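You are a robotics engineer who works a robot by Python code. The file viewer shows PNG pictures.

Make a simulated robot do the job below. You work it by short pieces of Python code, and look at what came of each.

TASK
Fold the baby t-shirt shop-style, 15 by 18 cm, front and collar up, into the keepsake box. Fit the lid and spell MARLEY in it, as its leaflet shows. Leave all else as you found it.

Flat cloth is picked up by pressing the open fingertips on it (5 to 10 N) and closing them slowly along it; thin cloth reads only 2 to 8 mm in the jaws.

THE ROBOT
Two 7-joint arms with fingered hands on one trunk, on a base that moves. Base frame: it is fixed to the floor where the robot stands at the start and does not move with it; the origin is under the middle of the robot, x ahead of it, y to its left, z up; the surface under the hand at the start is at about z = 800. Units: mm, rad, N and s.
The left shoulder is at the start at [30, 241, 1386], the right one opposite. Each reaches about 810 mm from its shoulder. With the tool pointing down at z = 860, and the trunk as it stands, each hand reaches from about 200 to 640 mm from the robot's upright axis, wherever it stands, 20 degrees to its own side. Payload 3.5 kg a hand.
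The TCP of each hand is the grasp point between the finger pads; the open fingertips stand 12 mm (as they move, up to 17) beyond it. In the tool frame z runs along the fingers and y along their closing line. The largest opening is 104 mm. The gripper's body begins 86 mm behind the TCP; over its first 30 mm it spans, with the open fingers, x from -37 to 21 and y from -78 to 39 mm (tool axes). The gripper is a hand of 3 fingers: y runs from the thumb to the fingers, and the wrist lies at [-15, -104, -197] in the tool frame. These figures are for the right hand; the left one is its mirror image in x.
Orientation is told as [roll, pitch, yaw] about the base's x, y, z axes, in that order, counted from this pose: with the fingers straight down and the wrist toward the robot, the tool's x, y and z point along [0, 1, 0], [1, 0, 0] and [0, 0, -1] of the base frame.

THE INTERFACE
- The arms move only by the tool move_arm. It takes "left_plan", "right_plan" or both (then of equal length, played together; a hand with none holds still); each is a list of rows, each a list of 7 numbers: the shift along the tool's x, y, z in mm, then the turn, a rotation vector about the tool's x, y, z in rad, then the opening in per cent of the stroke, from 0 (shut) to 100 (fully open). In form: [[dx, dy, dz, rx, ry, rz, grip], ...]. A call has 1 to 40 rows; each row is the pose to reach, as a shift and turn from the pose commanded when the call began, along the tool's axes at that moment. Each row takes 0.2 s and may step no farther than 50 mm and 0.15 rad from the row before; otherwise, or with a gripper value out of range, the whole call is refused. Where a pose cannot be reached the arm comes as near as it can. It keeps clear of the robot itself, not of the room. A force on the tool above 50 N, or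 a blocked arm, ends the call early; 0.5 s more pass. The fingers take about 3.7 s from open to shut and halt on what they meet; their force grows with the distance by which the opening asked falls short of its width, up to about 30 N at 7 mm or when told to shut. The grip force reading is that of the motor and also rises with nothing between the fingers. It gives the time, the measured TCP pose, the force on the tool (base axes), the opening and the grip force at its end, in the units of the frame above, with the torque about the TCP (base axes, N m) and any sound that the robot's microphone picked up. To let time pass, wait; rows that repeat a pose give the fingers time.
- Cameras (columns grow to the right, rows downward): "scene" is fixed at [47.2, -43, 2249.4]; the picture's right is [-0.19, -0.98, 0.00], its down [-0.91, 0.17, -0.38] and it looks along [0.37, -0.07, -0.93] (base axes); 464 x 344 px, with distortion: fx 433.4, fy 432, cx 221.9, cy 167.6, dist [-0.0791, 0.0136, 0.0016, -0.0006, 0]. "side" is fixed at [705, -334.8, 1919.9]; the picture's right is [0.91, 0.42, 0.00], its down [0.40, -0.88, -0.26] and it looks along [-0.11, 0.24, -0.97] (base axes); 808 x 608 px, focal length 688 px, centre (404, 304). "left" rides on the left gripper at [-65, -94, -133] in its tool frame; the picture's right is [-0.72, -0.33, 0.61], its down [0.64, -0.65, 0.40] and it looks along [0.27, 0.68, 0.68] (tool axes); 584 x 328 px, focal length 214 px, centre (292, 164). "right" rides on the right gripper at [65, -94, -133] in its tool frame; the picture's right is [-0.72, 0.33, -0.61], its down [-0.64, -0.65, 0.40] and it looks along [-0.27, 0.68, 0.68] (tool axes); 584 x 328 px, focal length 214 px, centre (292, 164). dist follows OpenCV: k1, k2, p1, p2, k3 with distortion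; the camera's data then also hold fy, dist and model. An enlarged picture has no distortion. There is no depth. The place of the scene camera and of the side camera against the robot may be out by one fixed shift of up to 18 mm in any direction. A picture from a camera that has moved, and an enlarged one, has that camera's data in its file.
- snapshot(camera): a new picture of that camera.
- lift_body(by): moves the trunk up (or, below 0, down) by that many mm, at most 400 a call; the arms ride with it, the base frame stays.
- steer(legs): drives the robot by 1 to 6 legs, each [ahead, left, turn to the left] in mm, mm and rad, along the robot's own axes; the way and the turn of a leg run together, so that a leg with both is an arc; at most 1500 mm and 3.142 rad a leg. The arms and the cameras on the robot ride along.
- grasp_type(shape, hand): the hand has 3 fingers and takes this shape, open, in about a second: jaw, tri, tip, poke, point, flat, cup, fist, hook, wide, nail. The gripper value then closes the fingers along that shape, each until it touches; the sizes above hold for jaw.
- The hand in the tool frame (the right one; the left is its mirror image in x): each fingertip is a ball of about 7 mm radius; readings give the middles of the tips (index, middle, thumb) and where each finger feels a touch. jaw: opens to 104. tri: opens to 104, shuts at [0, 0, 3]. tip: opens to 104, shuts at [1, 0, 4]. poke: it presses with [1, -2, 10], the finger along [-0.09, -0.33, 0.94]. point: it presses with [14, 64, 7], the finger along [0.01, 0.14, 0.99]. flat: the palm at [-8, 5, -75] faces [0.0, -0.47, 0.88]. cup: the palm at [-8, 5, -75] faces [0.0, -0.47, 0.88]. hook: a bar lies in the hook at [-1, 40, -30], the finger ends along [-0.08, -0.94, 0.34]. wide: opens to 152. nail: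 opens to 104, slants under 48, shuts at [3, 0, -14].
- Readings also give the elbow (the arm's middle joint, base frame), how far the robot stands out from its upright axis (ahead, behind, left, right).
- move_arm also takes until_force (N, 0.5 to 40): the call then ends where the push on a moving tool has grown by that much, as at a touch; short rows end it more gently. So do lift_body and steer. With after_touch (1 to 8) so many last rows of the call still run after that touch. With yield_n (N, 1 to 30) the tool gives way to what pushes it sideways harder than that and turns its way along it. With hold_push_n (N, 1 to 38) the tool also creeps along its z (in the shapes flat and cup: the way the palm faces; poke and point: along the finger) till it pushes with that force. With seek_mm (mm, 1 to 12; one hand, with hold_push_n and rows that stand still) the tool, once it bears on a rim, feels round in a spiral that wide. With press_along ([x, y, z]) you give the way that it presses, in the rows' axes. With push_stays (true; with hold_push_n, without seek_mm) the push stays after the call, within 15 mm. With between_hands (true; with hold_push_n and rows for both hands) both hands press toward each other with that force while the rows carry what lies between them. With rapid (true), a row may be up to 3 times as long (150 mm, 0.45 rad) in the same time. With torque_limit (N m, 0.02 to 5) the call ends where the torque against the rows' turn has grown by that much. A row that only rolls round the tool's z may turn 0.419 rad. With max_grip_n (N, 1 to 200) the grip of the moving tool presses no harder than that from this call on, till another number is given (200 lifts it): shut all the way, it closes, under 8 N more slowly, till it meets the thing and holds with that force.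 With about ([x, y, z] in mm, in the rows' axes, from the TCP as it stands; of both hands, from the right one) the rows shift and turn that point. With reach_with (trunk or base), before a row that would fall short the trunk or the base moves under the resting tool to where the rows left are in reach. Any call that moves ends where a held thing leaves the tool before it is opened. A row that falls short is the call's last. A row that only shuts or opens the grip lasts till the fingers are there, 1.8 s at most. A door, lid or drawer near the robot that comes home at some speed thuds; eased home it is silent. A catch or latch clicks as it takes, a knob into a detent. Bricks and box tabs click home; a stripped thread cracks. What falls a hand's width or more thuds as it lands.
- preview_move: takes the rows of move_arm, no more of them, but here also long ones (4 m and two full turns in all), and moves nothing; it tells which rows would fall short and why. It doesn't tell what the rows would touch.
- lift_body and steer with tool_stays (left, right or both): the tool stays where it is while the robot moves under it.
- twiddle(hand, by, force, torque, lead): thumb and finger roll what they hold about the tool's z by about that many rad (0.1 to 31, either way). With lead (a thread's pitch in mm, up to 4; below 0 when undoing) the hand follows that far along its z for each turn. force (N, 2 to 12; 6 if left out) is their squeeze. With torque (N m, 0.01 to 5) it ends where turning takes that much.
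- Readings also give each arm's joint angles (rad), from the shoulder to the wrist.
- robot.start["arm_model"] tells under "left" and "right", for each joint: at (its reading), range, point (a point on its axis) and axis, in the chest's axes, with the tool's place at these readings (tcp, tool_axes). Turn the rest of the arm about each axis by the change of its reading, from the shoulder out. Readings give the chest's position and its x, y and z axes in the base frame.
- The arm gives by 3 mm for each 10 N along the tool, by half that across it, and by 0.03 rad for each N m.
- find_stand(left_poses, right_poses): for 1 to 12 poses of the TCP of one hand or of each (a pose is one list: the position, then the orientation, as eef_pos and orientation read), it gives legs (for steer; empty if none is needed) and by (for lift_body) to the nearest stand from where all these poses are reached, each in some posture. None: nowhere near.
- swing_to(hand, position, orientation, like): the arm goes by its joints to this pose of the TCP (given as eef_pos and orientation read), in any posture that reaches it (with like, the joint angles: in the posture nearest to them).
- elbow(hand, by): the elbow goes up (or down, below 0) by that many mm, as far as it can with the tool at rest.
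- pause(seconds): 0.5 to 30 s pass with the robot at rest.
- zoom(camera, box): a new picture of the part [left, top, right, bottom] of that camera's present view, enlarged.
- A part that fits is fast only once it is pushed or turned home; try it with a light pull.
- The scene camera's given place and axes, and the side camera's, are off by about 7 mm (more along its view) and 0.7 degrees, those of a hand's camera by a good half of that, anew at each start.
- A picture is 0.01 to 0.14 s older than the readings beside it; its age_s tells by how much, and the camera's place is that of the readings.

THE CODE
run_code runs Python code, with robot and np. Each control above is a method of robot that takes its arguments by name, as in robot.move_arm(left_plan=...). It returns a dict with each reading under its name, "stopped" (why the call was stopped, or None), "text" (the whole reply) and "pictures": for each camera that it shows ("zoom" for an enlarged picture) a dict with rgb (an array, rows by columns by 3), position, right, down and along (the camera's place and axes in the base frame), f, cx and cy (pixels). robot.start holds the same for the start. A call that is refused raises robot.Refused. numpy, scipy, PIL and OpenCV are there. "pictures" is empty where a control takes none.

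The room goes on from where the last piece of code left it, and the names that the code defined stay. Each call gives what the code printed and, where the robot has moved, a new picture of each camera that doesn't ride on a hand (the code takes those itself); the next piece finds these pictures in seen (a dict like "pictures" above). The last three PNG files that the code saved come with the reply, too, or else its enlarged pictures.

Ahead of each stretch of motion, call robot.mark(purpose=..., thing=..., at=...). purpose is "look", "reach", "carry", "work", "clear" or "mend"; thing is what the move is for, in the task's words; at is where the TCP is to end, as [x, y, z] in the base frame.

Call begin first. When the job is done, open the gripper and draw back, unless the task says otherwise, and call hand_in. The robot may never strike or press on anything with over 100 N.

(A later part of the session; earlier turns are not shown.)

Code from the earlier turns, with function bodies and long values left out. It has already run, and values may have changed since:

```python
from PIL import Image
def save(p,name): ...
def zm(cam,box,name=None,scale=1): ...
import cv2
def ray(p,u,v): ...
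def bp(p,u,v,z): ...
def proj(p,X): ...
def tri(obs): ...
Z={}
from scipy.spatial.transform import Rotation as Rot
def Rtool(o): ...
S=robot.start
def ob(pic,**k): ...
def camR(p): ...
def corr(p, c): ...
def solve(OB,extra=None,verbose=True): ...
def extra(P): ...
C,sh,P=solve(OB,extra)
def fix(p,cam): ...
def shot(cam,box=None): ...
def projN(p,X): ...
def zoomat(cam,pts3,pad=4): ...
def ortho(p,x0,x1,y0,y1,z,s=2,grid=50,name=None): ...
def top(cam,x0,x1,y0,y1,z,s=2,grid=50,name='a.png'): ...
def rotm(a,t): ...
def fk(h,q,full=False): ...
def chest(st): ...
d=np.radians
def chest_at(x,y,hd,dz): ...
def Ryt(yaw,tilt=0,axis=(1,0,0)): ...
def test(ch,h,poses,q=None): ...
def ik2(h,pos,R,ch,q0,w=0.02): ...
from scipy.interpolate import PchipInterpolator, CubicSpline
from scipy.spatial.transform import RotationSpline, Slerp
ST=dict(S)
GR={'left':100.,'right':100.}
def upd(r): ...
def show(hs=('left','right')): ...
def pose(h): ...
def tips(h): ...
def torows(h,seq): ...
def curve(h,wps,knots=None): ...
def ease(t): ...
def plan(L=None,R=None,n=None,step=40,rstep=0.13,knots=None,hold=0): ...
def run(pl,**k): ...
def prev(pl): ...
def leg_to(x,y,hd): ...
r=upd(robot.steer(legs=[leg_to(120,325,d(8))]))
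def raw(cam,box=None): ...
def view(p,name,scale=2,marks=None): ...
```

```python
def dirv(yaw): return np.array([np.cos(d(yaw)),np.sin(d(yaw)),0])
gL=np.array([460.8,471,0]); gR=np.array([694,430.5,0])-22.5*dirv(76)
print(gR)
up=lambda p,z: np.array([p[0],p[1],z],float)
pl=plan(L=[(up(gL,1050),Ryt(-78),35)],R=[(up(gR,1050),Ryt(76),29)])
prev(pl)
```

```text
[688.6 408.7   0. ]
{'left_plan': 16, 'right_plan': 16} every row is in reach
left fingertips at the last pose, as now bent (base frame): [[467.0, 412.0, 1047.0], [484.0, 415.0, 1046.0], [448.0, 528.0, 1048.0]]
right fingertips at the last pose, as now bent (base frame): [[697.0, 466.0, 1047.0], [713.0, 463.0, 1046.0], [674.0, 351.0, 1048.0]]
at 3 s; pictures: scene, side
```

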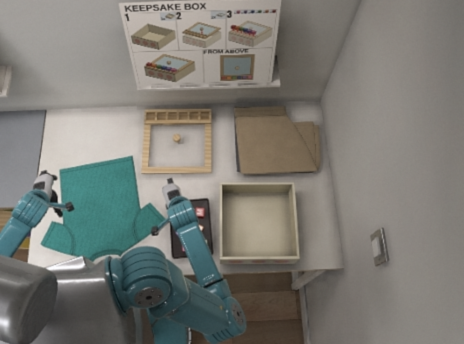

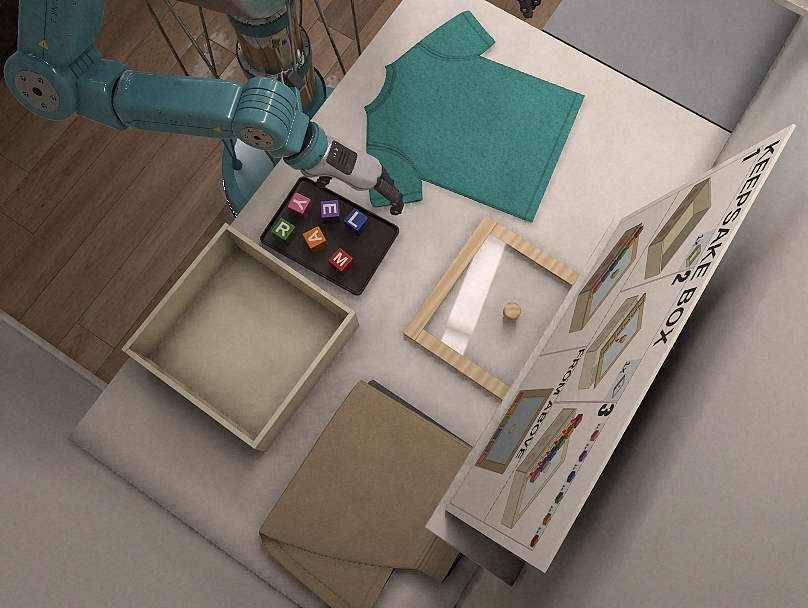

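```python
run(pl); show()
dzz=840-min(ST['left_eef_pos'][2],ST['right_eef_pos'][2])
r=upd(robot.lift_body(by=float(dzz))); show(); print(ST['trunk travel left (down, up)'])
view(shot('left'),'a.png',2,P); view(shot('right'),'b.png',2,P)
```

```text
t 6.2 stopped None base [120.6, 319.9, 0.134] chest [129.6, 319.9, 1387.2]
  left pos [461.2, 470.4, 1050.1] ori [  0.   -0.2 -77.9] F [-0.8, -2.0, -0.1] gap 34.2 gf 0.1 
     tips [[-5.9, 24.0, 4.0], [10.8, 24.2, 3.6], [-0.6, -23.7, 3.1]] elb [247.0, 758.0, 1196.0] q [0.63, 0.7, -0.84, 1.99, 1.27, -1.26, -0.57]
  right pos [688.1, 408.8, 1050.4] ori [ 0.1  0.2 76. ] F [-0.2, -0.1, -0.1] gap 28.5 gf 0.0 
     tips [[5.3, 18.4, 3.6], [-10.5, 20.1, 4.4], [-1.0, -20.4, 2.7]] elb [443.0, 152.0, 1249.0] q [1.05, -0.04, -0.7, 0.76, 1.0, -1.17, -0.77]
t 9.3 stopped None base [120.5, 319.9, 0.134] chest [173.3, 326.0, 1177.1]
  left pos [460.7, 470.8, 840.5] ori [  0.   -0.1 -77.8] F [-0.5, -1.8, 0.5] gap 35.0 gf 0.0 
     tips [[-6.2, 25.5, 3.9], [10.8, 24.2, 3.6], [-0.4, -26.1, 2.3]] elb [267.0, 778.0, 985.0] q [0.68, 0.77, -0.85, 2.17, 1.21, -1.24, -0.46]
  right pos [688.5, 408.2, 841.3] ori [-0.1  0.1 75.9] F [-0.2, 0.1, 0.2] gap 28.5 gf 0.0 
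     tips [[6.0, 22.1, 3.9], [-10.8, 21.7, 3.9], [-0.3, -23.0, 3.2]] elb [459.0, 136.0, 987.0] q [0.98, 0.01, -0.6, 1.15, 0.82, -1.32, -0.62]
[-271.0, 483.0]
at 9 s; pictures: scene, side, a.png, b.png
```

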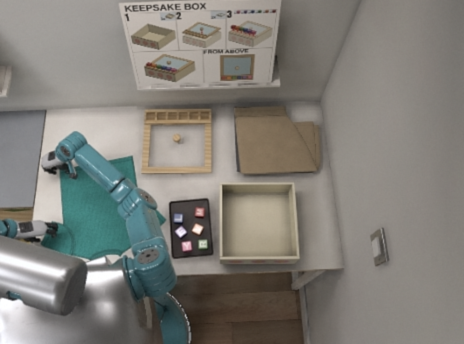

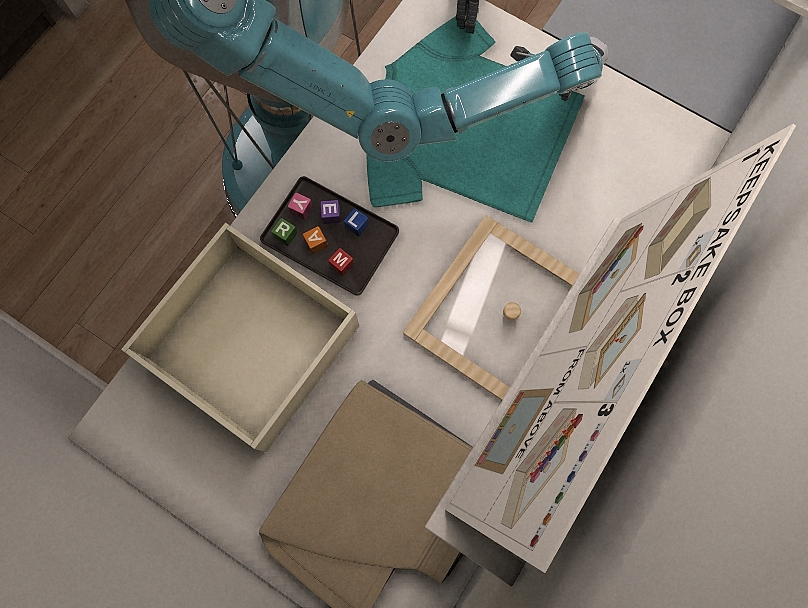

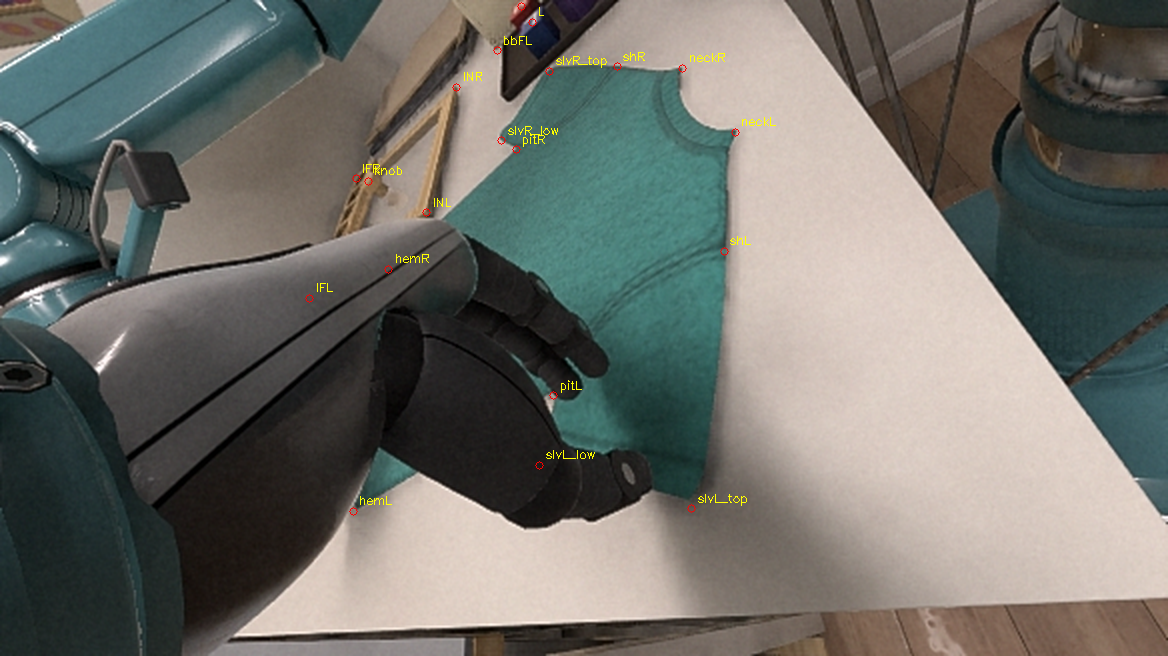

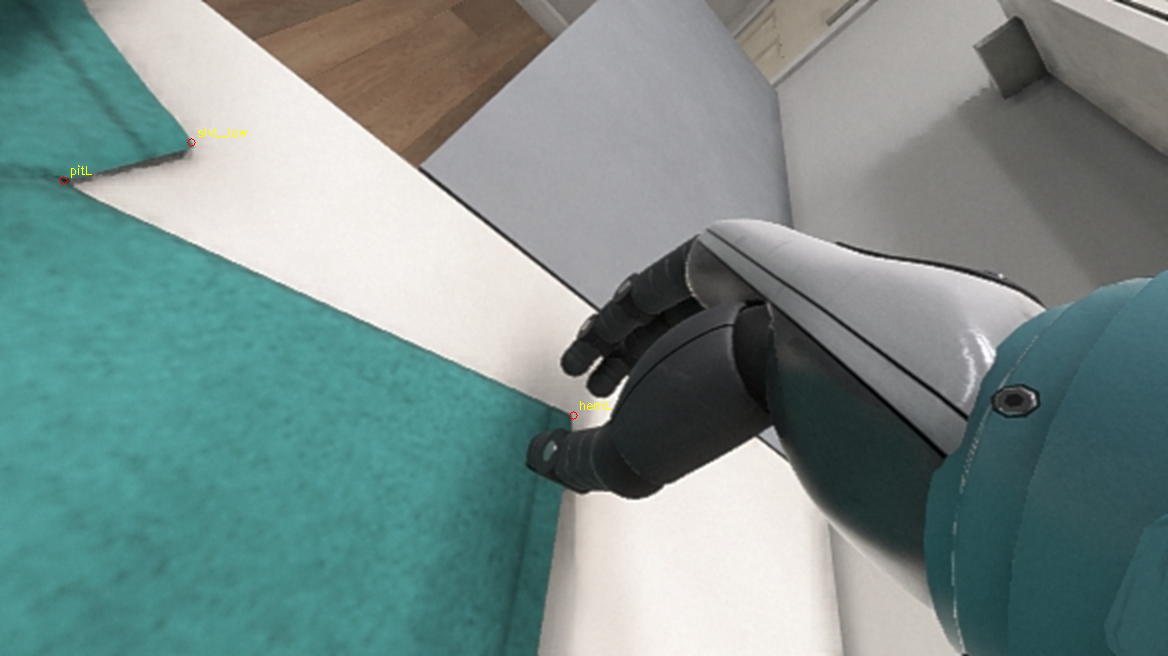

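```python
gL=gL+2*dirv(-78)
run(plan(L=[(up(gL,819),Ryt(-78),35)],R=[(up(gR,819),Ryt(76),29)],n=3))
def still(n,hs=('left','right')): return {h+'_plan':[[0,0,0,0,0,0,GR[h]]]*n for h in hs}
r=run(still(5),hold_push_n=6); show()
print(tips('left'),tips('right'))
view(shot('left',[200,130,420,300]),'a.png',2); view(shot('right',[200,130,420,300]),'b.png',2)
```

```text
t 11.9 stopped None base [120.6, 319.9, 0.134] chest [172.7, 325.8, 1177.1]
  left pos [460.9, 468.5, 813.3] ori [  0.1  -0.2 -78.3] F [-0.7, -1.1, 6.9] gap 36.0 gf 0.1 
     tips [[-6.2, 25.5, 3.9], [10.8, 24.2, 3.6], [-0.4, -26.1, 2.3]] elb [261.0, 774.0, 976.0] q [0.64, 0.76, -0.88, 2.11, 1.18, -1.18, -0.52]
  right pos [688.2, 409.6, 813.1] ori [-0.1  0.2 75.9] F [-0.9, -0.4, 6.8] gap 29.2 gf 0.0 
     tips [[6.0, 22.1, 3.9], [-10.8, 21.7, 3.9], [-0.3, -23.0, 3.2]] elb [454.0, 140.0, 981.0] q [0.96, -0.0, -0.61, 1.08, 0.82, -1.25, -0.67]
[[460.  442.3 809.5]
 [476.4 447.  809.8]
 [455.2 494.  810.9]] [[687.8 432.5 809.1]
 [704.  428.  809.2]
 [682.9 387.2 810. ]]
at 12 s; pictures: scene, side, a.png, b.png
```

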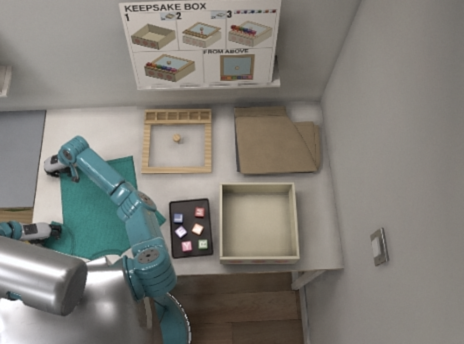

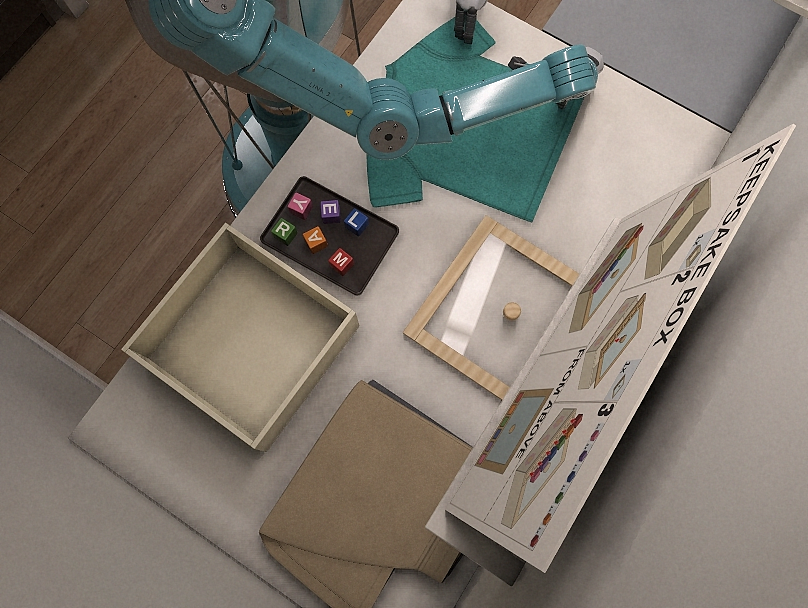

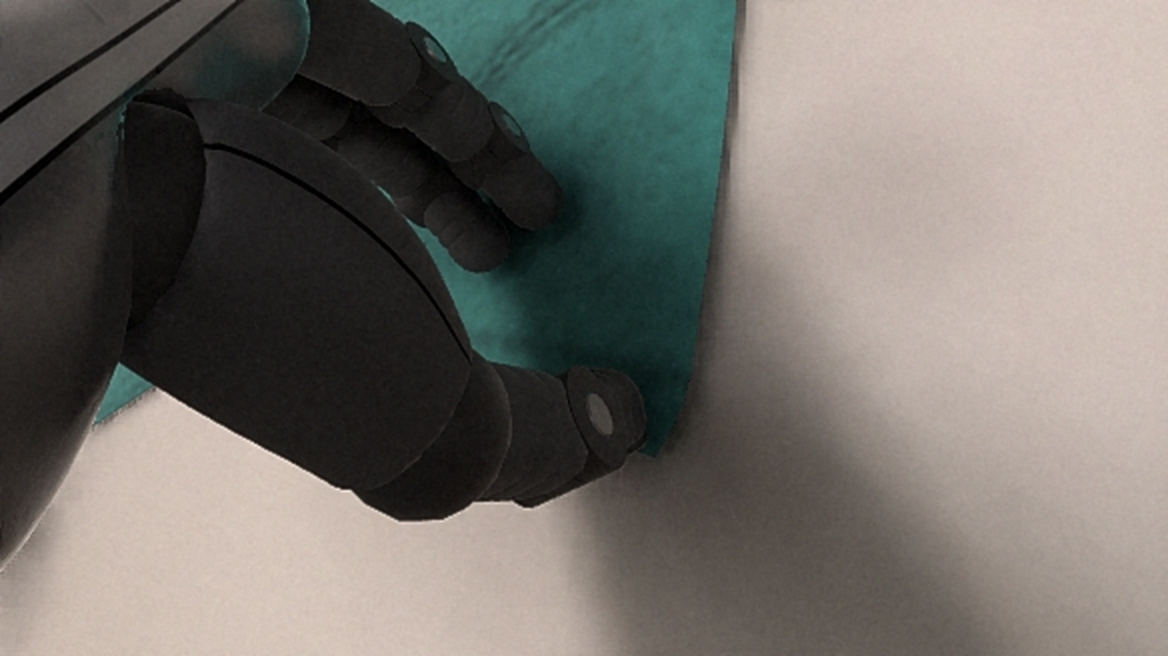

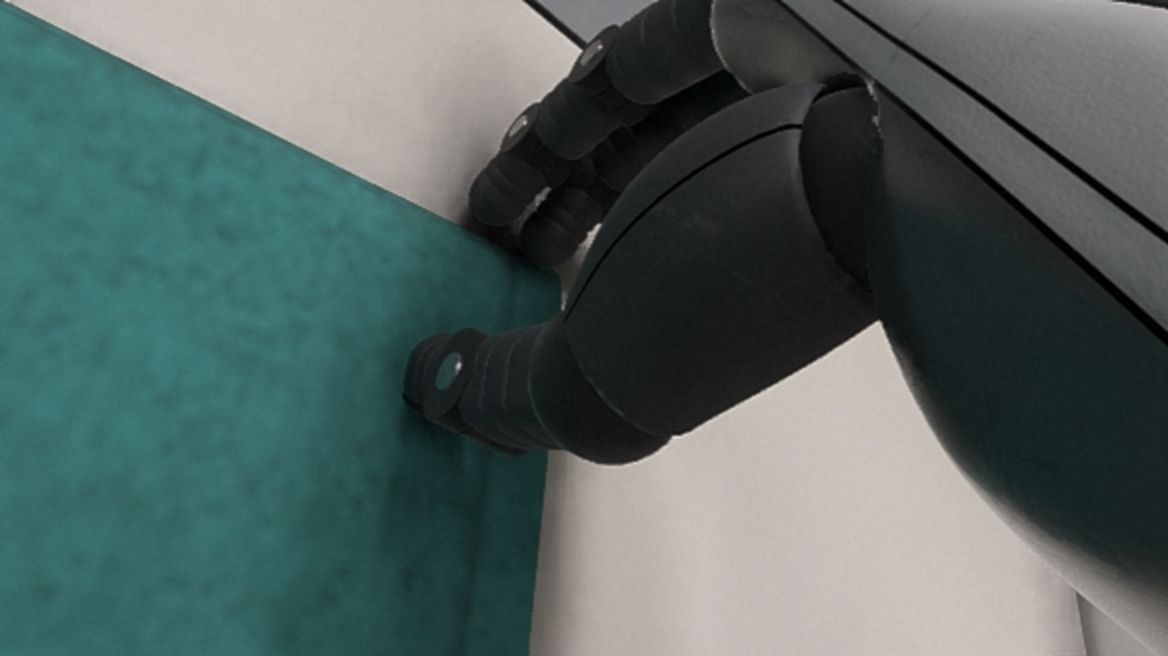

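```python
def pinch(shifts,n=10,f=6,hold=4):
    pl={}
    for h,s in shifts.items():
        g=GR[h]; pl[h+'_plan']=[[0,s*min(1,(i+1)/n),0,0,0,0,g*max(0,1-(i+1)/n)] for i in range(n+hold)]
    return run(pl,hold_push_n=f)
robot.mark(purpose='work',thing='baby t-shirt',at=[464,452,813])
r=pinch({'left':16,'right':-13}); show(); print(r['text'][-600:])
view(shot('left',[200,130,420,300]),'a.png',2); view(shot('right',[200,130,420,300]),'b.png',2)
```

```text
t 15.3 stopped None base [120.6, 319.9, 0.134] chest [172.9, 326.0, 1177.1]
  left pos [463.8, 452.6, 811.8] ori [  0.1  -0.3 -78.3] F [0.5, -1.4, 4.4] gap 4.5 gf 29.6 
     tips [[-6.8, 7.4, 2.9], [10.5, 6.9, 1.6], [0.9, -2.6, -0.4]] elb [269.0, 762.0, 969.0] q [0.66, 0.71, -0.9, 2.1, 1.14, -1.2, -0.49]
  right pos [685.1, 397.6, 811.7] ori [ 0.  -0.3 75.9] F [-0.7, 1.4, 6.8] gap 2.8 gf 29.5 
     tips [[7.4, 8.9, 4.1], [-11.1, 4.2, 0.7], [1.3, -4.0, 1.2]] elb [450.0, 128.0, 974.0] q [0.92, 0.03, -0.6, 1.14, 0.83, -1.26, -0.67]
ght_fingertips: [[7.4, 8.9, 4.1], [-11.1, 4.2, 0.7], [1.3, -4.0, 1.2]]
right_touch: [[11.2, 8.5, 12.3], -, -]
right_joint angles: [0.925, 0.03, -0.6, 1.14, 0.833, -1.265, -0.67]
right_elbow: [450.0, 128.0, 974.0]
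left joints allow a turn about the tool's z of: [3.316, -2.094]
right joints allow a turn about the tool's z of: [1.571, -0.524]
trunk travel left (down, up): [-271.0, 483.0]
robot x, y, heading: [120.6, 319.9, 0.134]
stands out: [610.0, 240.0, 490.0, 300.0]
chest position: [172.9, 326.0, 1177.1]
chest axes: [[0.9795, 0.1331, -0.1511], [-0.1346, 0.9909, 0.0], [0.1497, 0.0204, 0.9885]]
at 15 s; pictures: scene, side, a.png, b.png
```

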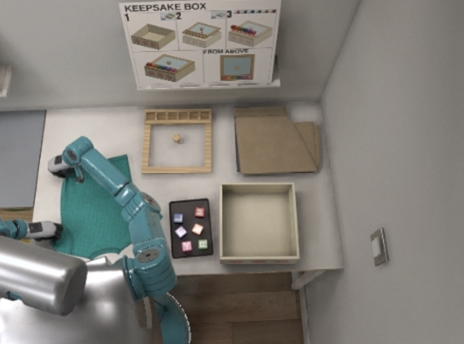

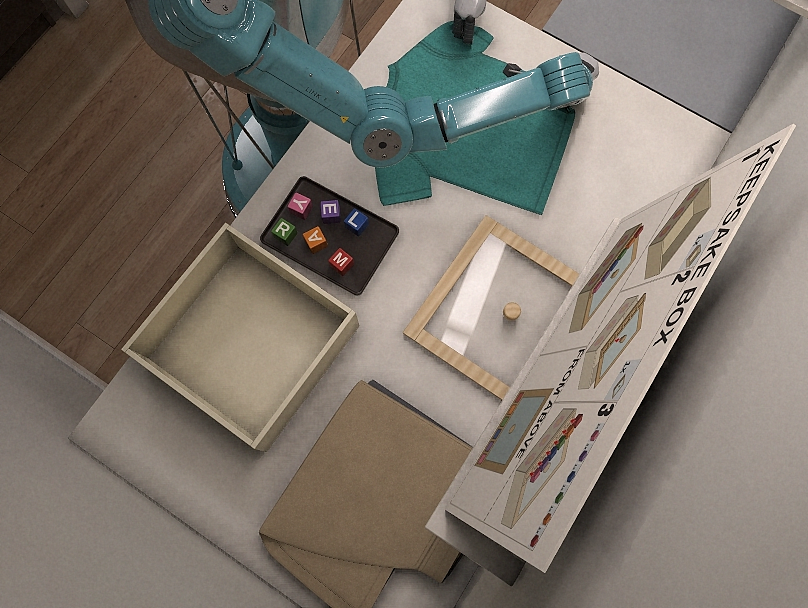

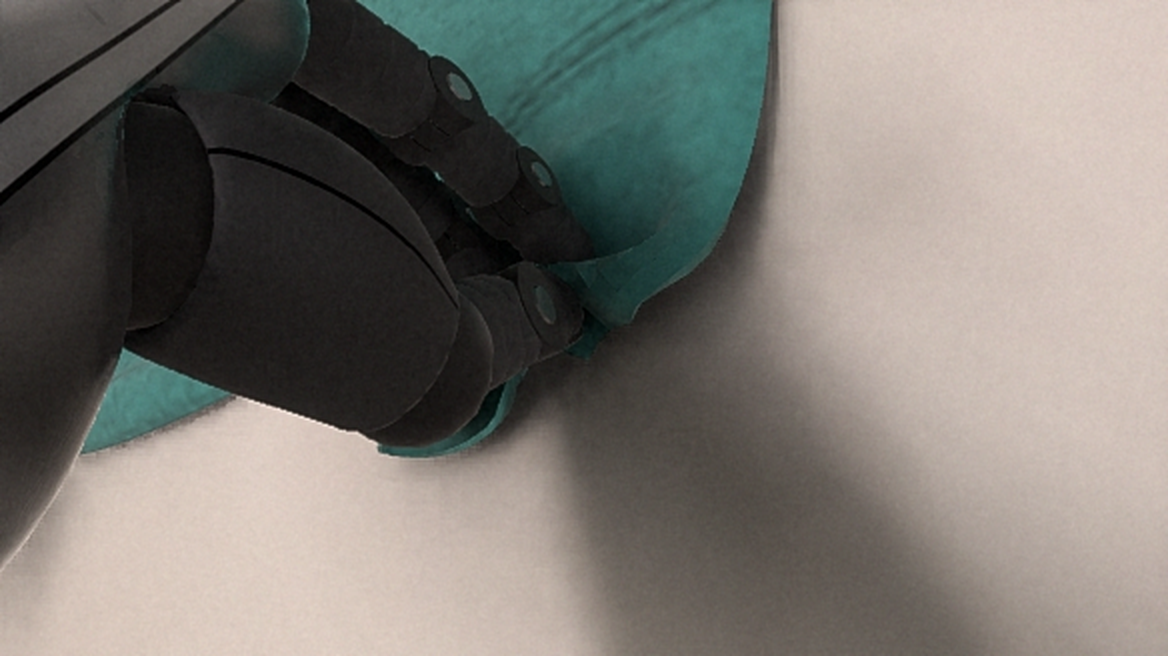

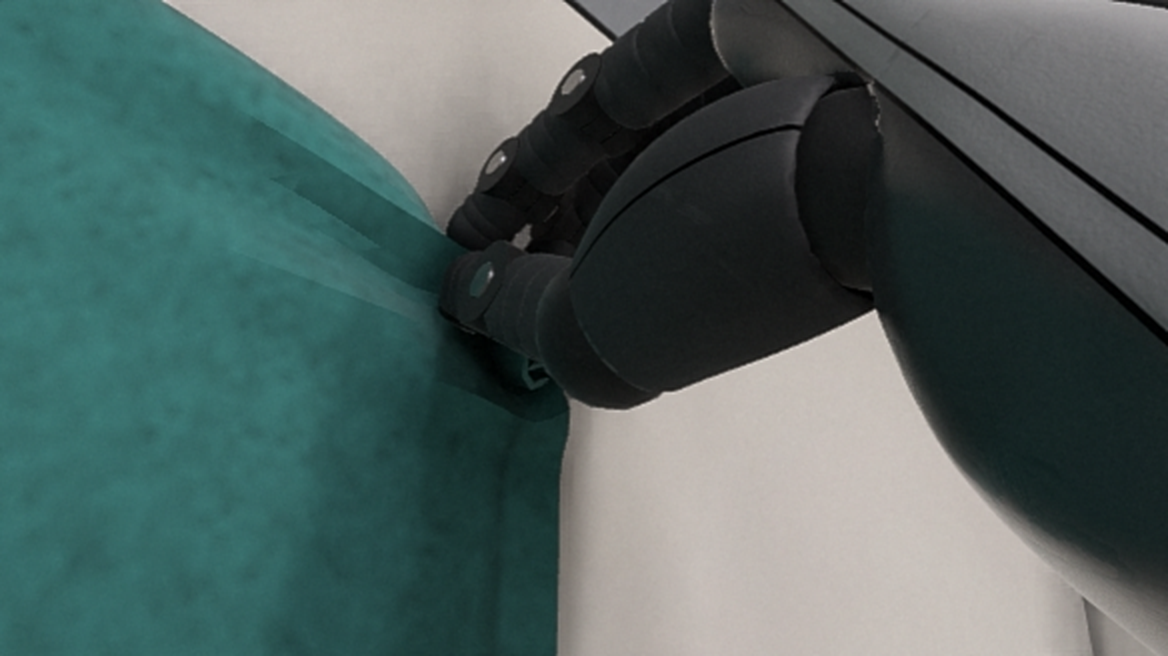

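```python
top('side',330,780,30,540,803,2,50,'a.png'); top('scene',330,780,30,540,803,2,50,'b.png')
view(shot('right'),'c.png',2,P)
print(r['text'])
```

```text
clock: 15.3
left_eef_pos: [463.8, 452.6, 811.8]
left_orientation: [0.002, -0.005, -1.367]
left_contact_force: [0.5, -1.4, 4.4]
left_mean force: [-0.96, -0.92, 5.44]
left_wrist_torque: [0.13, -0.02, 0.02]
left_finger_gap: 4.5
left_grasp_force: 29.6
left_shape: jaw
left_fingertips: [[-6.8, 7.4, 2.9], [10.5, 6.9, 1.6], [0.9, -2.6, -0.4]]
left_joint angles: [0.658, 0.707, -0.902, 2.096, 1.141, -1.197, -0.49]
left_elbow: [269.0, 762.0, 969.0]
right_eef_pos: [685.1, 397.6, 811.7]
right_orientation: [0.0, -0.005, 1.325]
right_contact_force: [-0.7, 1.4, 6.8]
right_mean force: [0.45, 1.19, 6.5]
right_wrist_torque: [0.04, -0.01, -0.02]
right_finger_gap: 2.8
right_grasp_force: 29.5
right_shape: jaw
right_fingertips: [[7.4, 8.9, 4.1], [-11.1, 4.2, 0.7], [1.3, -4.0, 1.2]]
right_touch: [[11.2, 8.5, 12.3], -, -]
right_joint angles: [0.925, 0.03, -0.6, 1.14, 0.833, -1.265, -0.67]
right_elbow: [450.0, 128.0, 974.0]
left joints allow a turn about the tool's z of: [3.316, -2.094]
right joints allow a turn about the tool's z of: [1.571, -0.524]
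trunk travel left (down, up): [-271.0, 483.0]
robot x, y, heading: [120.6, 319.9, 0.134]
stands out: [610.0, 240.0, 490.0, 300.0]
chest position: [172.9, 326.0, 1177.1]
chest axes: [[0.9795, 0.1331, -0.1511], [-0.1346, 0.9909, 0.0], [0.1497, 0.0204, 0.9885]]
at 15 s; pictures: a.png, b.png, c.png
```

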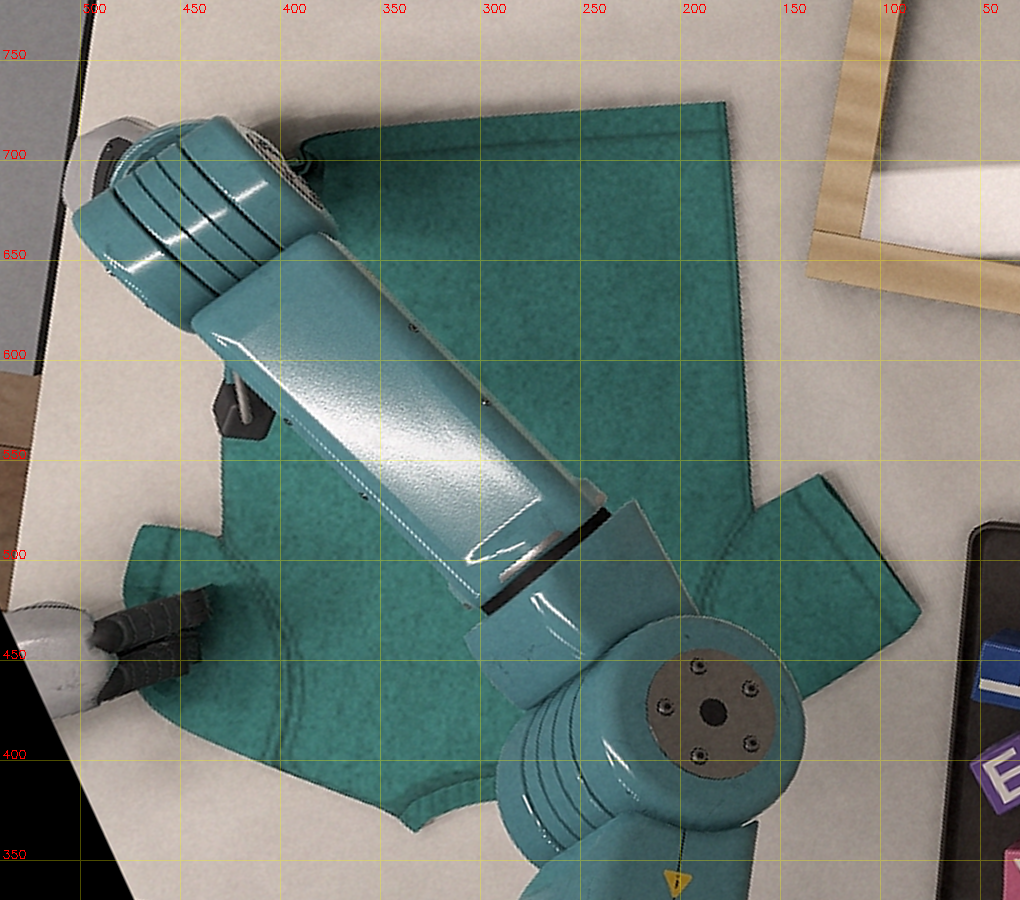

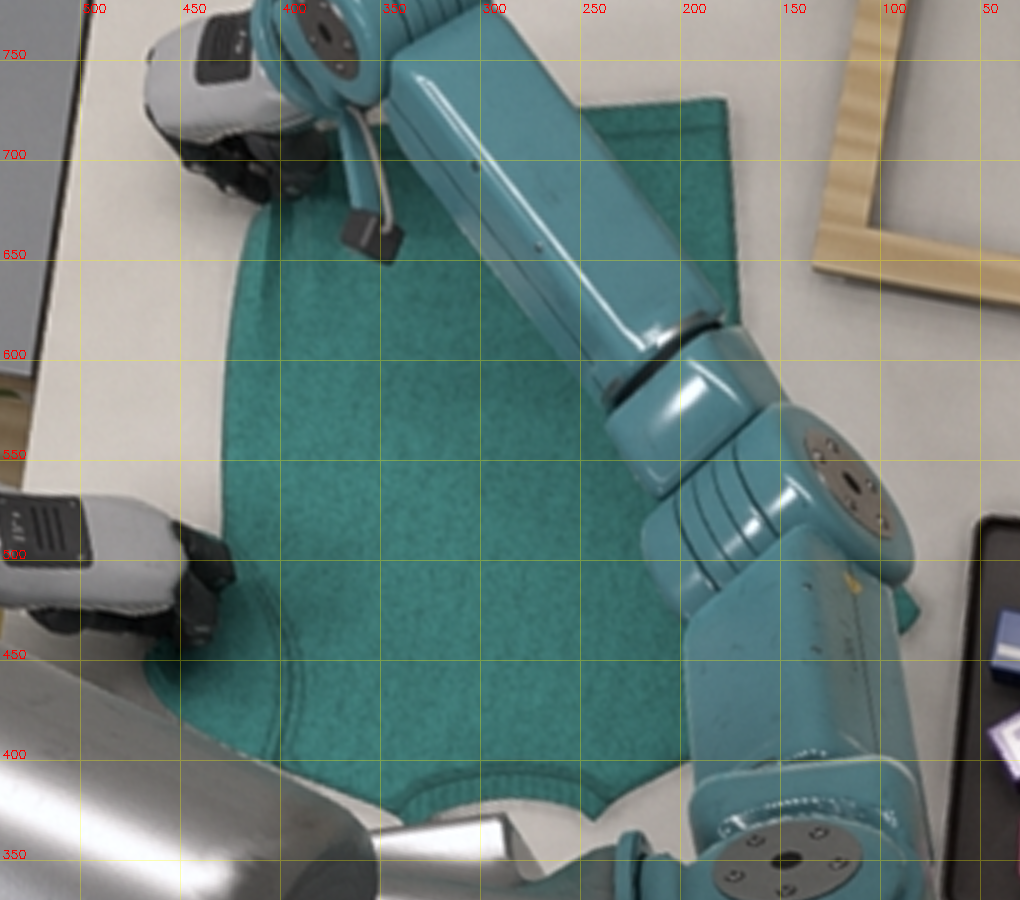

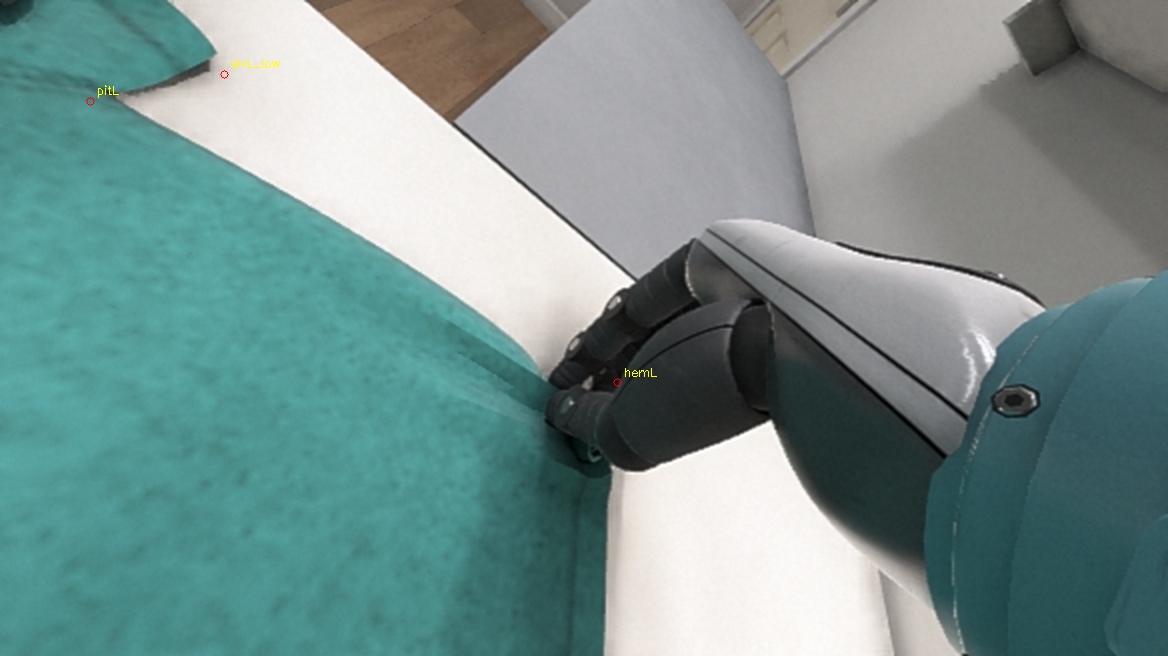

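```python
view(shot('right',[250,175,330,250]),'a.png',2)
view(zoomat('side',[[660,360,803],[730,420,803],[730,360,830],[660,420,803]]),'b.png',1.3)
view(shot('left',[280,200,360,280]),'c.png',2)
```

```text
at 15 s; pictures: a.png, b.png, c.png
```

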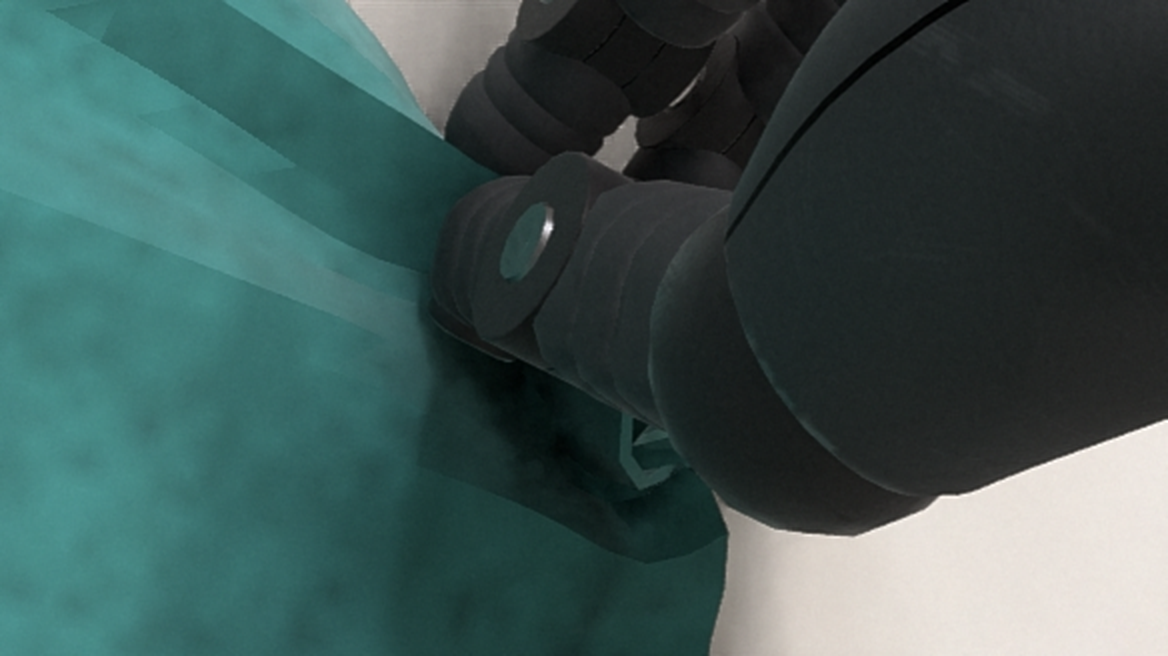

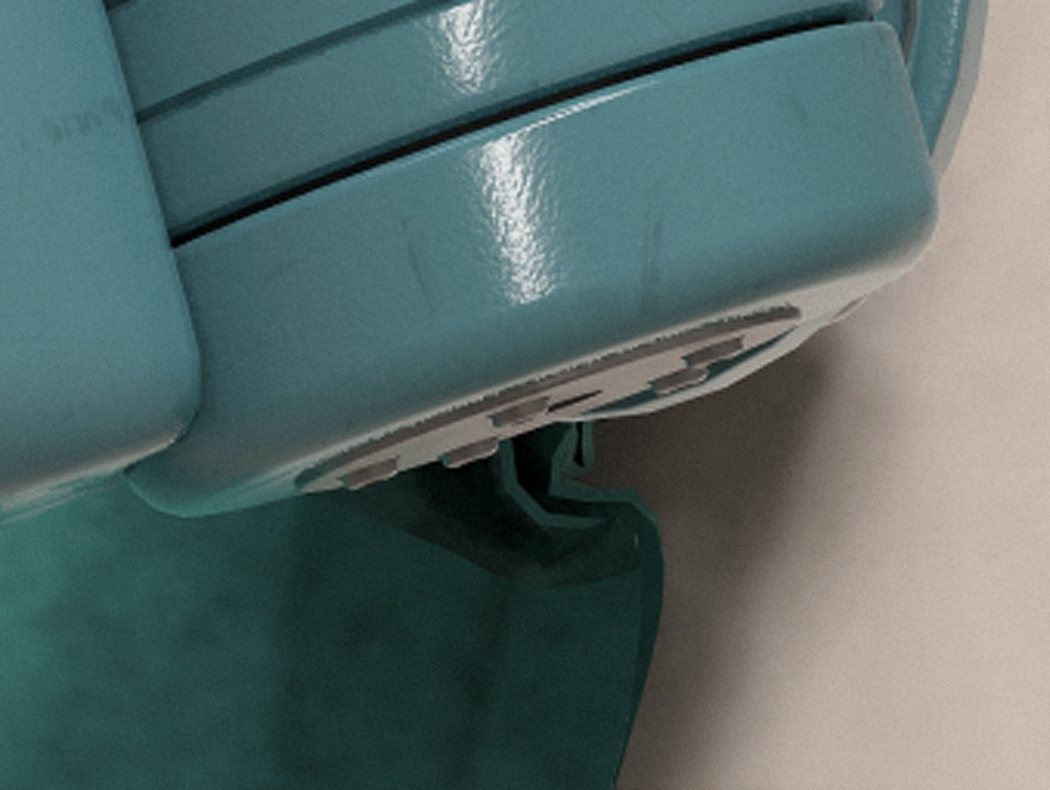

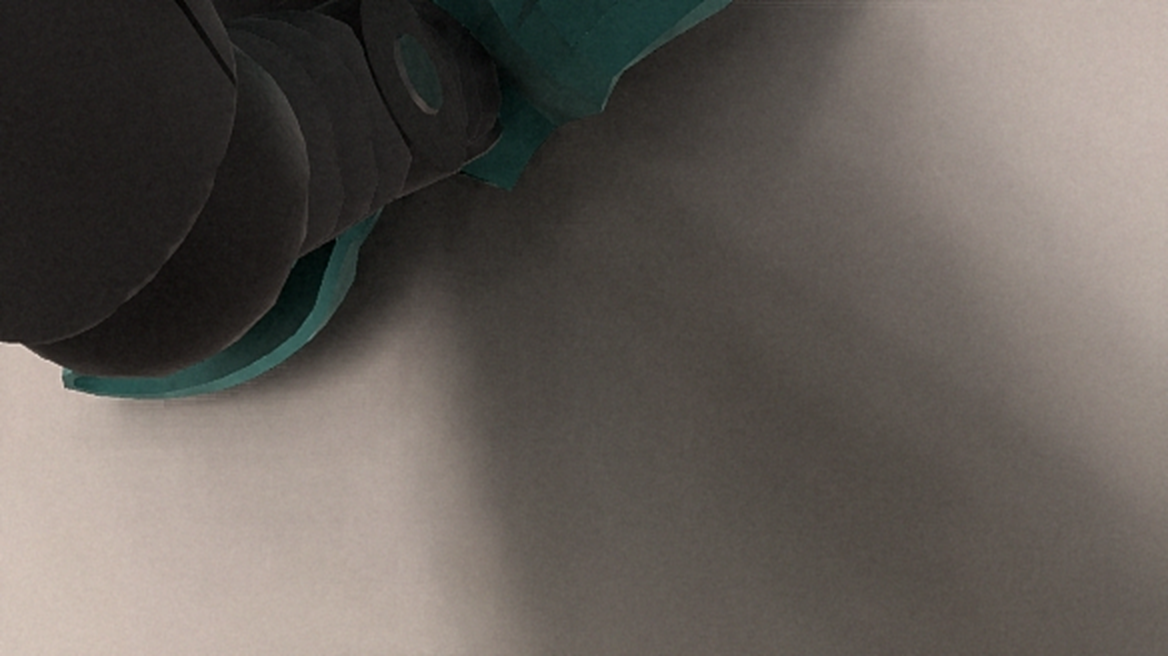

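```python
kn=np.array([0,.25,.5,.75,1.])
Lw=[([465,432,858],Ryt(-76,3),0),([469,374,882],Ryt(-73,8),0),([473,318,864],Ryt(-70,14),0),([475,290,828],Ryt(-68,18),0)]
Rw=[([685,396,826],Ryt(77,8),0),([686,386,836],Ryt(78,18),0),([687,374,834],Ryt(79,28),0),([688,366,826],Ryt(80,36),0)]
pl=plan(L=Lw,R=Rw,n=16,knots=kn); prev(pl)
```

```text
{'left_plan': 16, 'right_plan': 16} every row is in reach
left fingertips at the last pose, as now bent (base frame): [[472.0, 283.0, 819.0], [489.0, 289.0, 822.0], [476.0, 293.0, 825.0]]
right fingertips at the last pose, as now bent (base frame): [[683.0, 375.0, 825.0], [700.0, 367.0, 822.0], [686.0, 362.0, 819.0]]
at 15 s; pictures: scene, side
```

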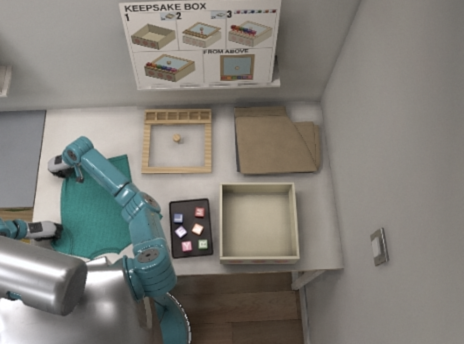

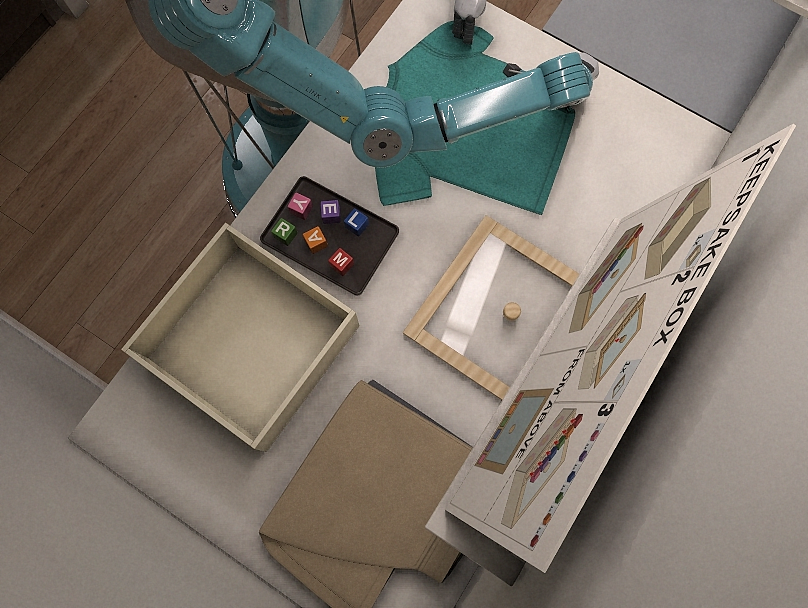

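```python
robot.mark(purpose='work',thing='baby t-shirt',at=[475,290,828])
run(plan(L=Lw[:2],R=Rw[:2],n=8,knots=np.array([0,.5,1]))); show()
def look(names=('a.png','b.png','c.png'),box=(330,780,30,540),cam='side'):
    top(cam,*box,803,2,50,names[0]); view(shot('left'),names[1],2); view(shot('right'),names[2],2)
look()
```

```text
t 17.3 stopped None base [120.6, 319.9, 0.134] chest [173.7, 326.0, 1176.9]
  left pos [469.7, 374.5, 879.3] ori [  2.2   8.1 -72.8] F [-0.9, -1.1, -0.1] gap 3.0 gf 30.2 
     tips [[-6.8, 7.4, 2.9], [11.2, 7.3, 3.0], [0.9, -2.6, -0.4]] elb [355.0, 683.0, 972.0] q [0.9, 0.38, -1.03, 2.15, 0.94, -1.56, -0.03]
  right pos [686.4, 384.7, 832.3] ori [  4.  -17.3  77.3] F [0.5, 0.9, -0.1] gap 1.5 gf 29.5 
     tips [[5.6, 9.3, 4.0], [-12.0, 2.8, 1.9], [1.3, -4.0, 1.2]] elb [436.0, 90.0, 956.0] q [0.83, 0.14, -0.49, 1.22, 1.16, -1.17, -0.87]
at 18 s; pictures: scene, side, a.png, b.png, c.png
```

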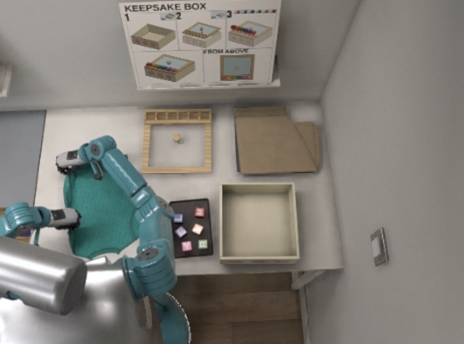

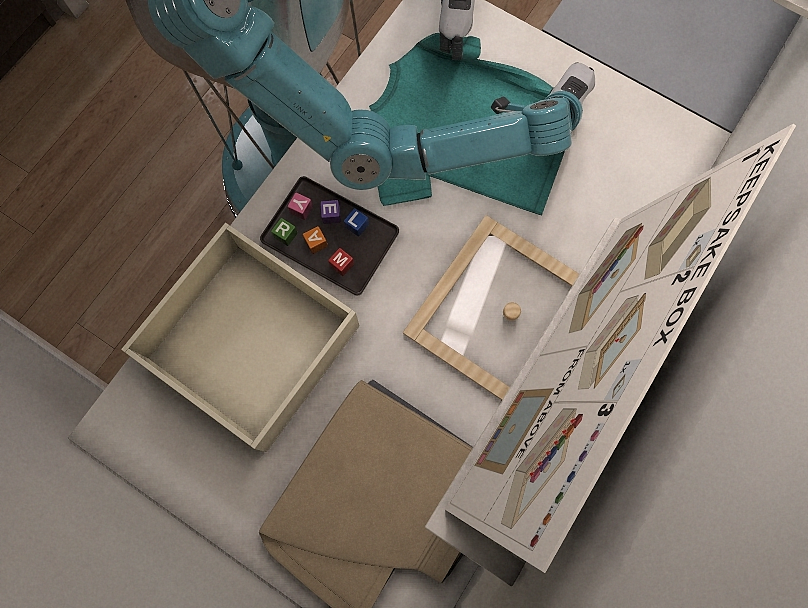

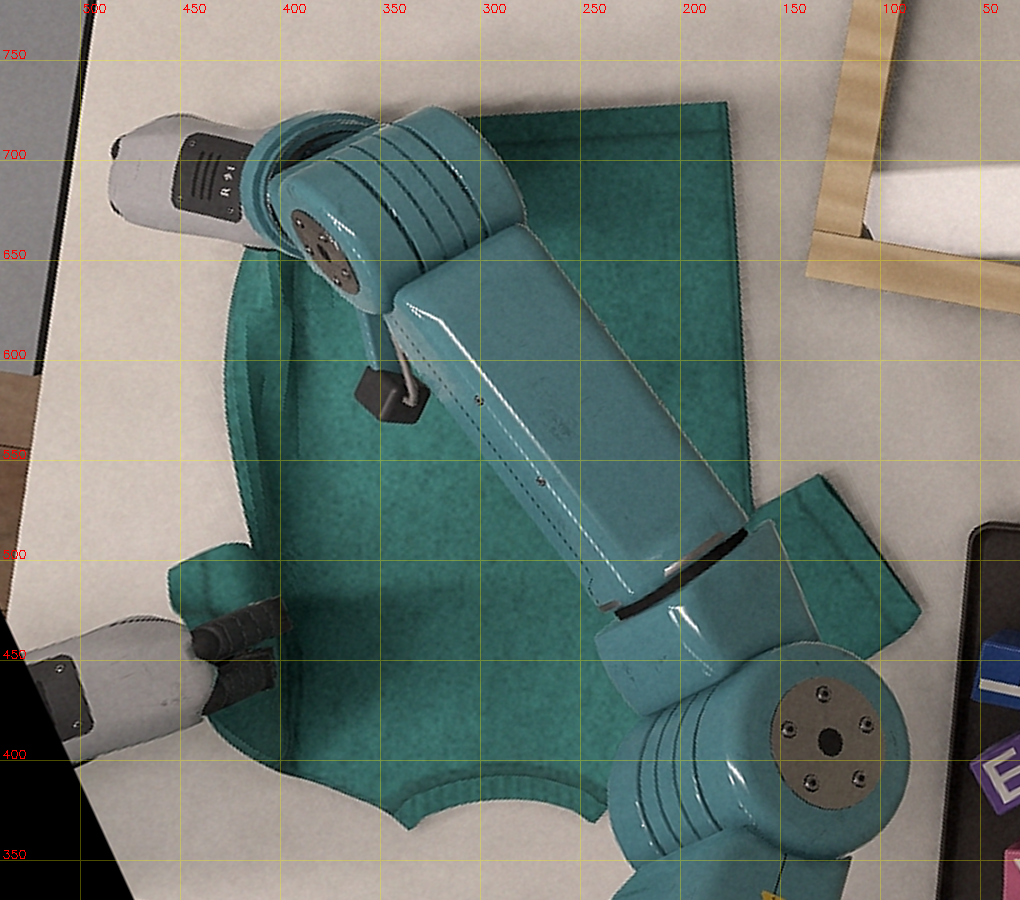

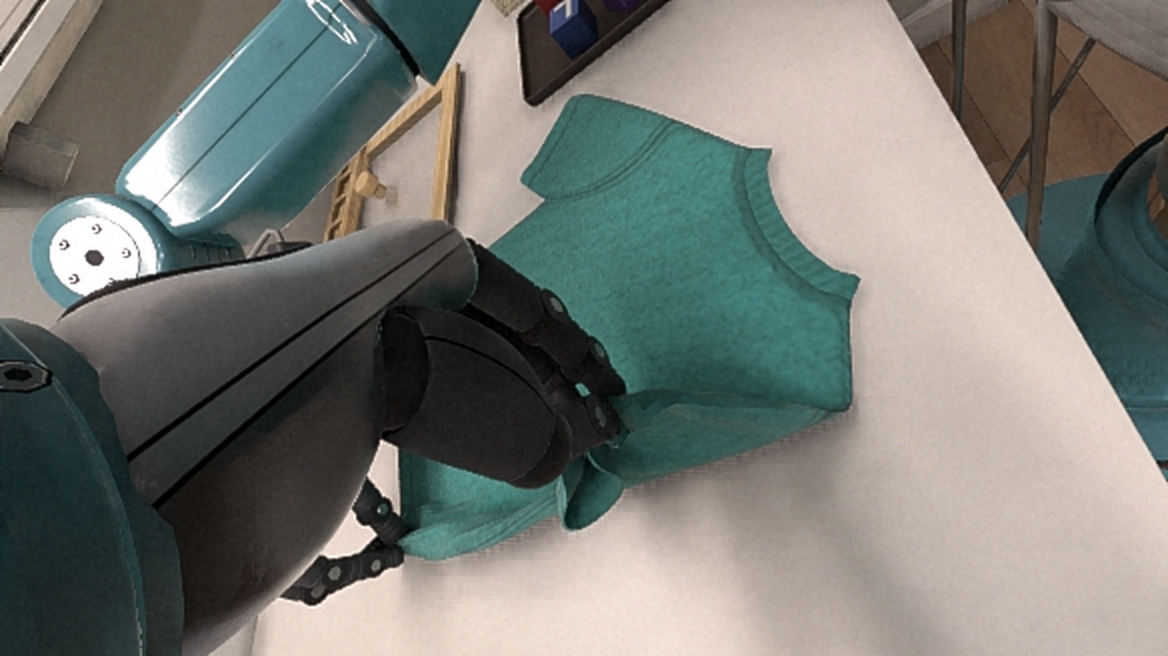

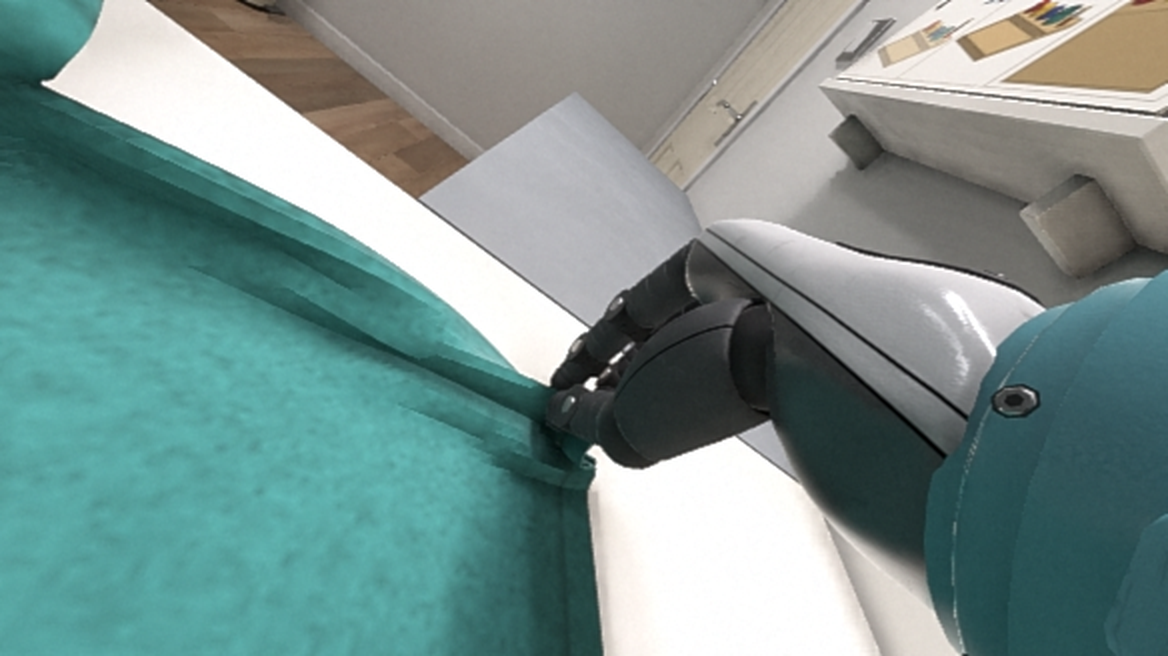

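```python
run(plan(L=Lw[2:],R=Rw[2:],n=8,knots=np.array([0,.5,1]))); show()
look(cam='scene')
```

```text
t 19.7 stopped None base [120.6, 319.9, 0.134] chest [173.8, 326.2, 1176.5]
  left pos [475.1, 290.0, 827.4] ori [  7.2  16.3 -66.8] F [-0.5, -0.8, 0.2] gap 3.0 gf 29.9 
     tips [[-6.8, 7.4, 2.9], [11.2, 7.3, 3.0], [0.9, -1.5, 0.2]] elb [379.0, 586.0, 964.0] q [0.93, 0.05, -1.27, 1.85, 0.64, -1.6, 0.13]
  right pos [687.8, 366.5, 825.4] ori [  7.2 -35.6  77.9] F [0.7, 1.4, 0.6] gap 1.2 gf 29.6 
     tips [[5.6, 9.3, 4.0], [-12.0, 3.8, 1.5], [1.3, -4.0, 1.2]] elb [420.0, 76.0, 942.0] q [0.75, 0.17, -0.35, 1.07, 1.56, -1.14, -1.29]
at 20 s; pictures: scene, side, a.png, b.png, c.png
```

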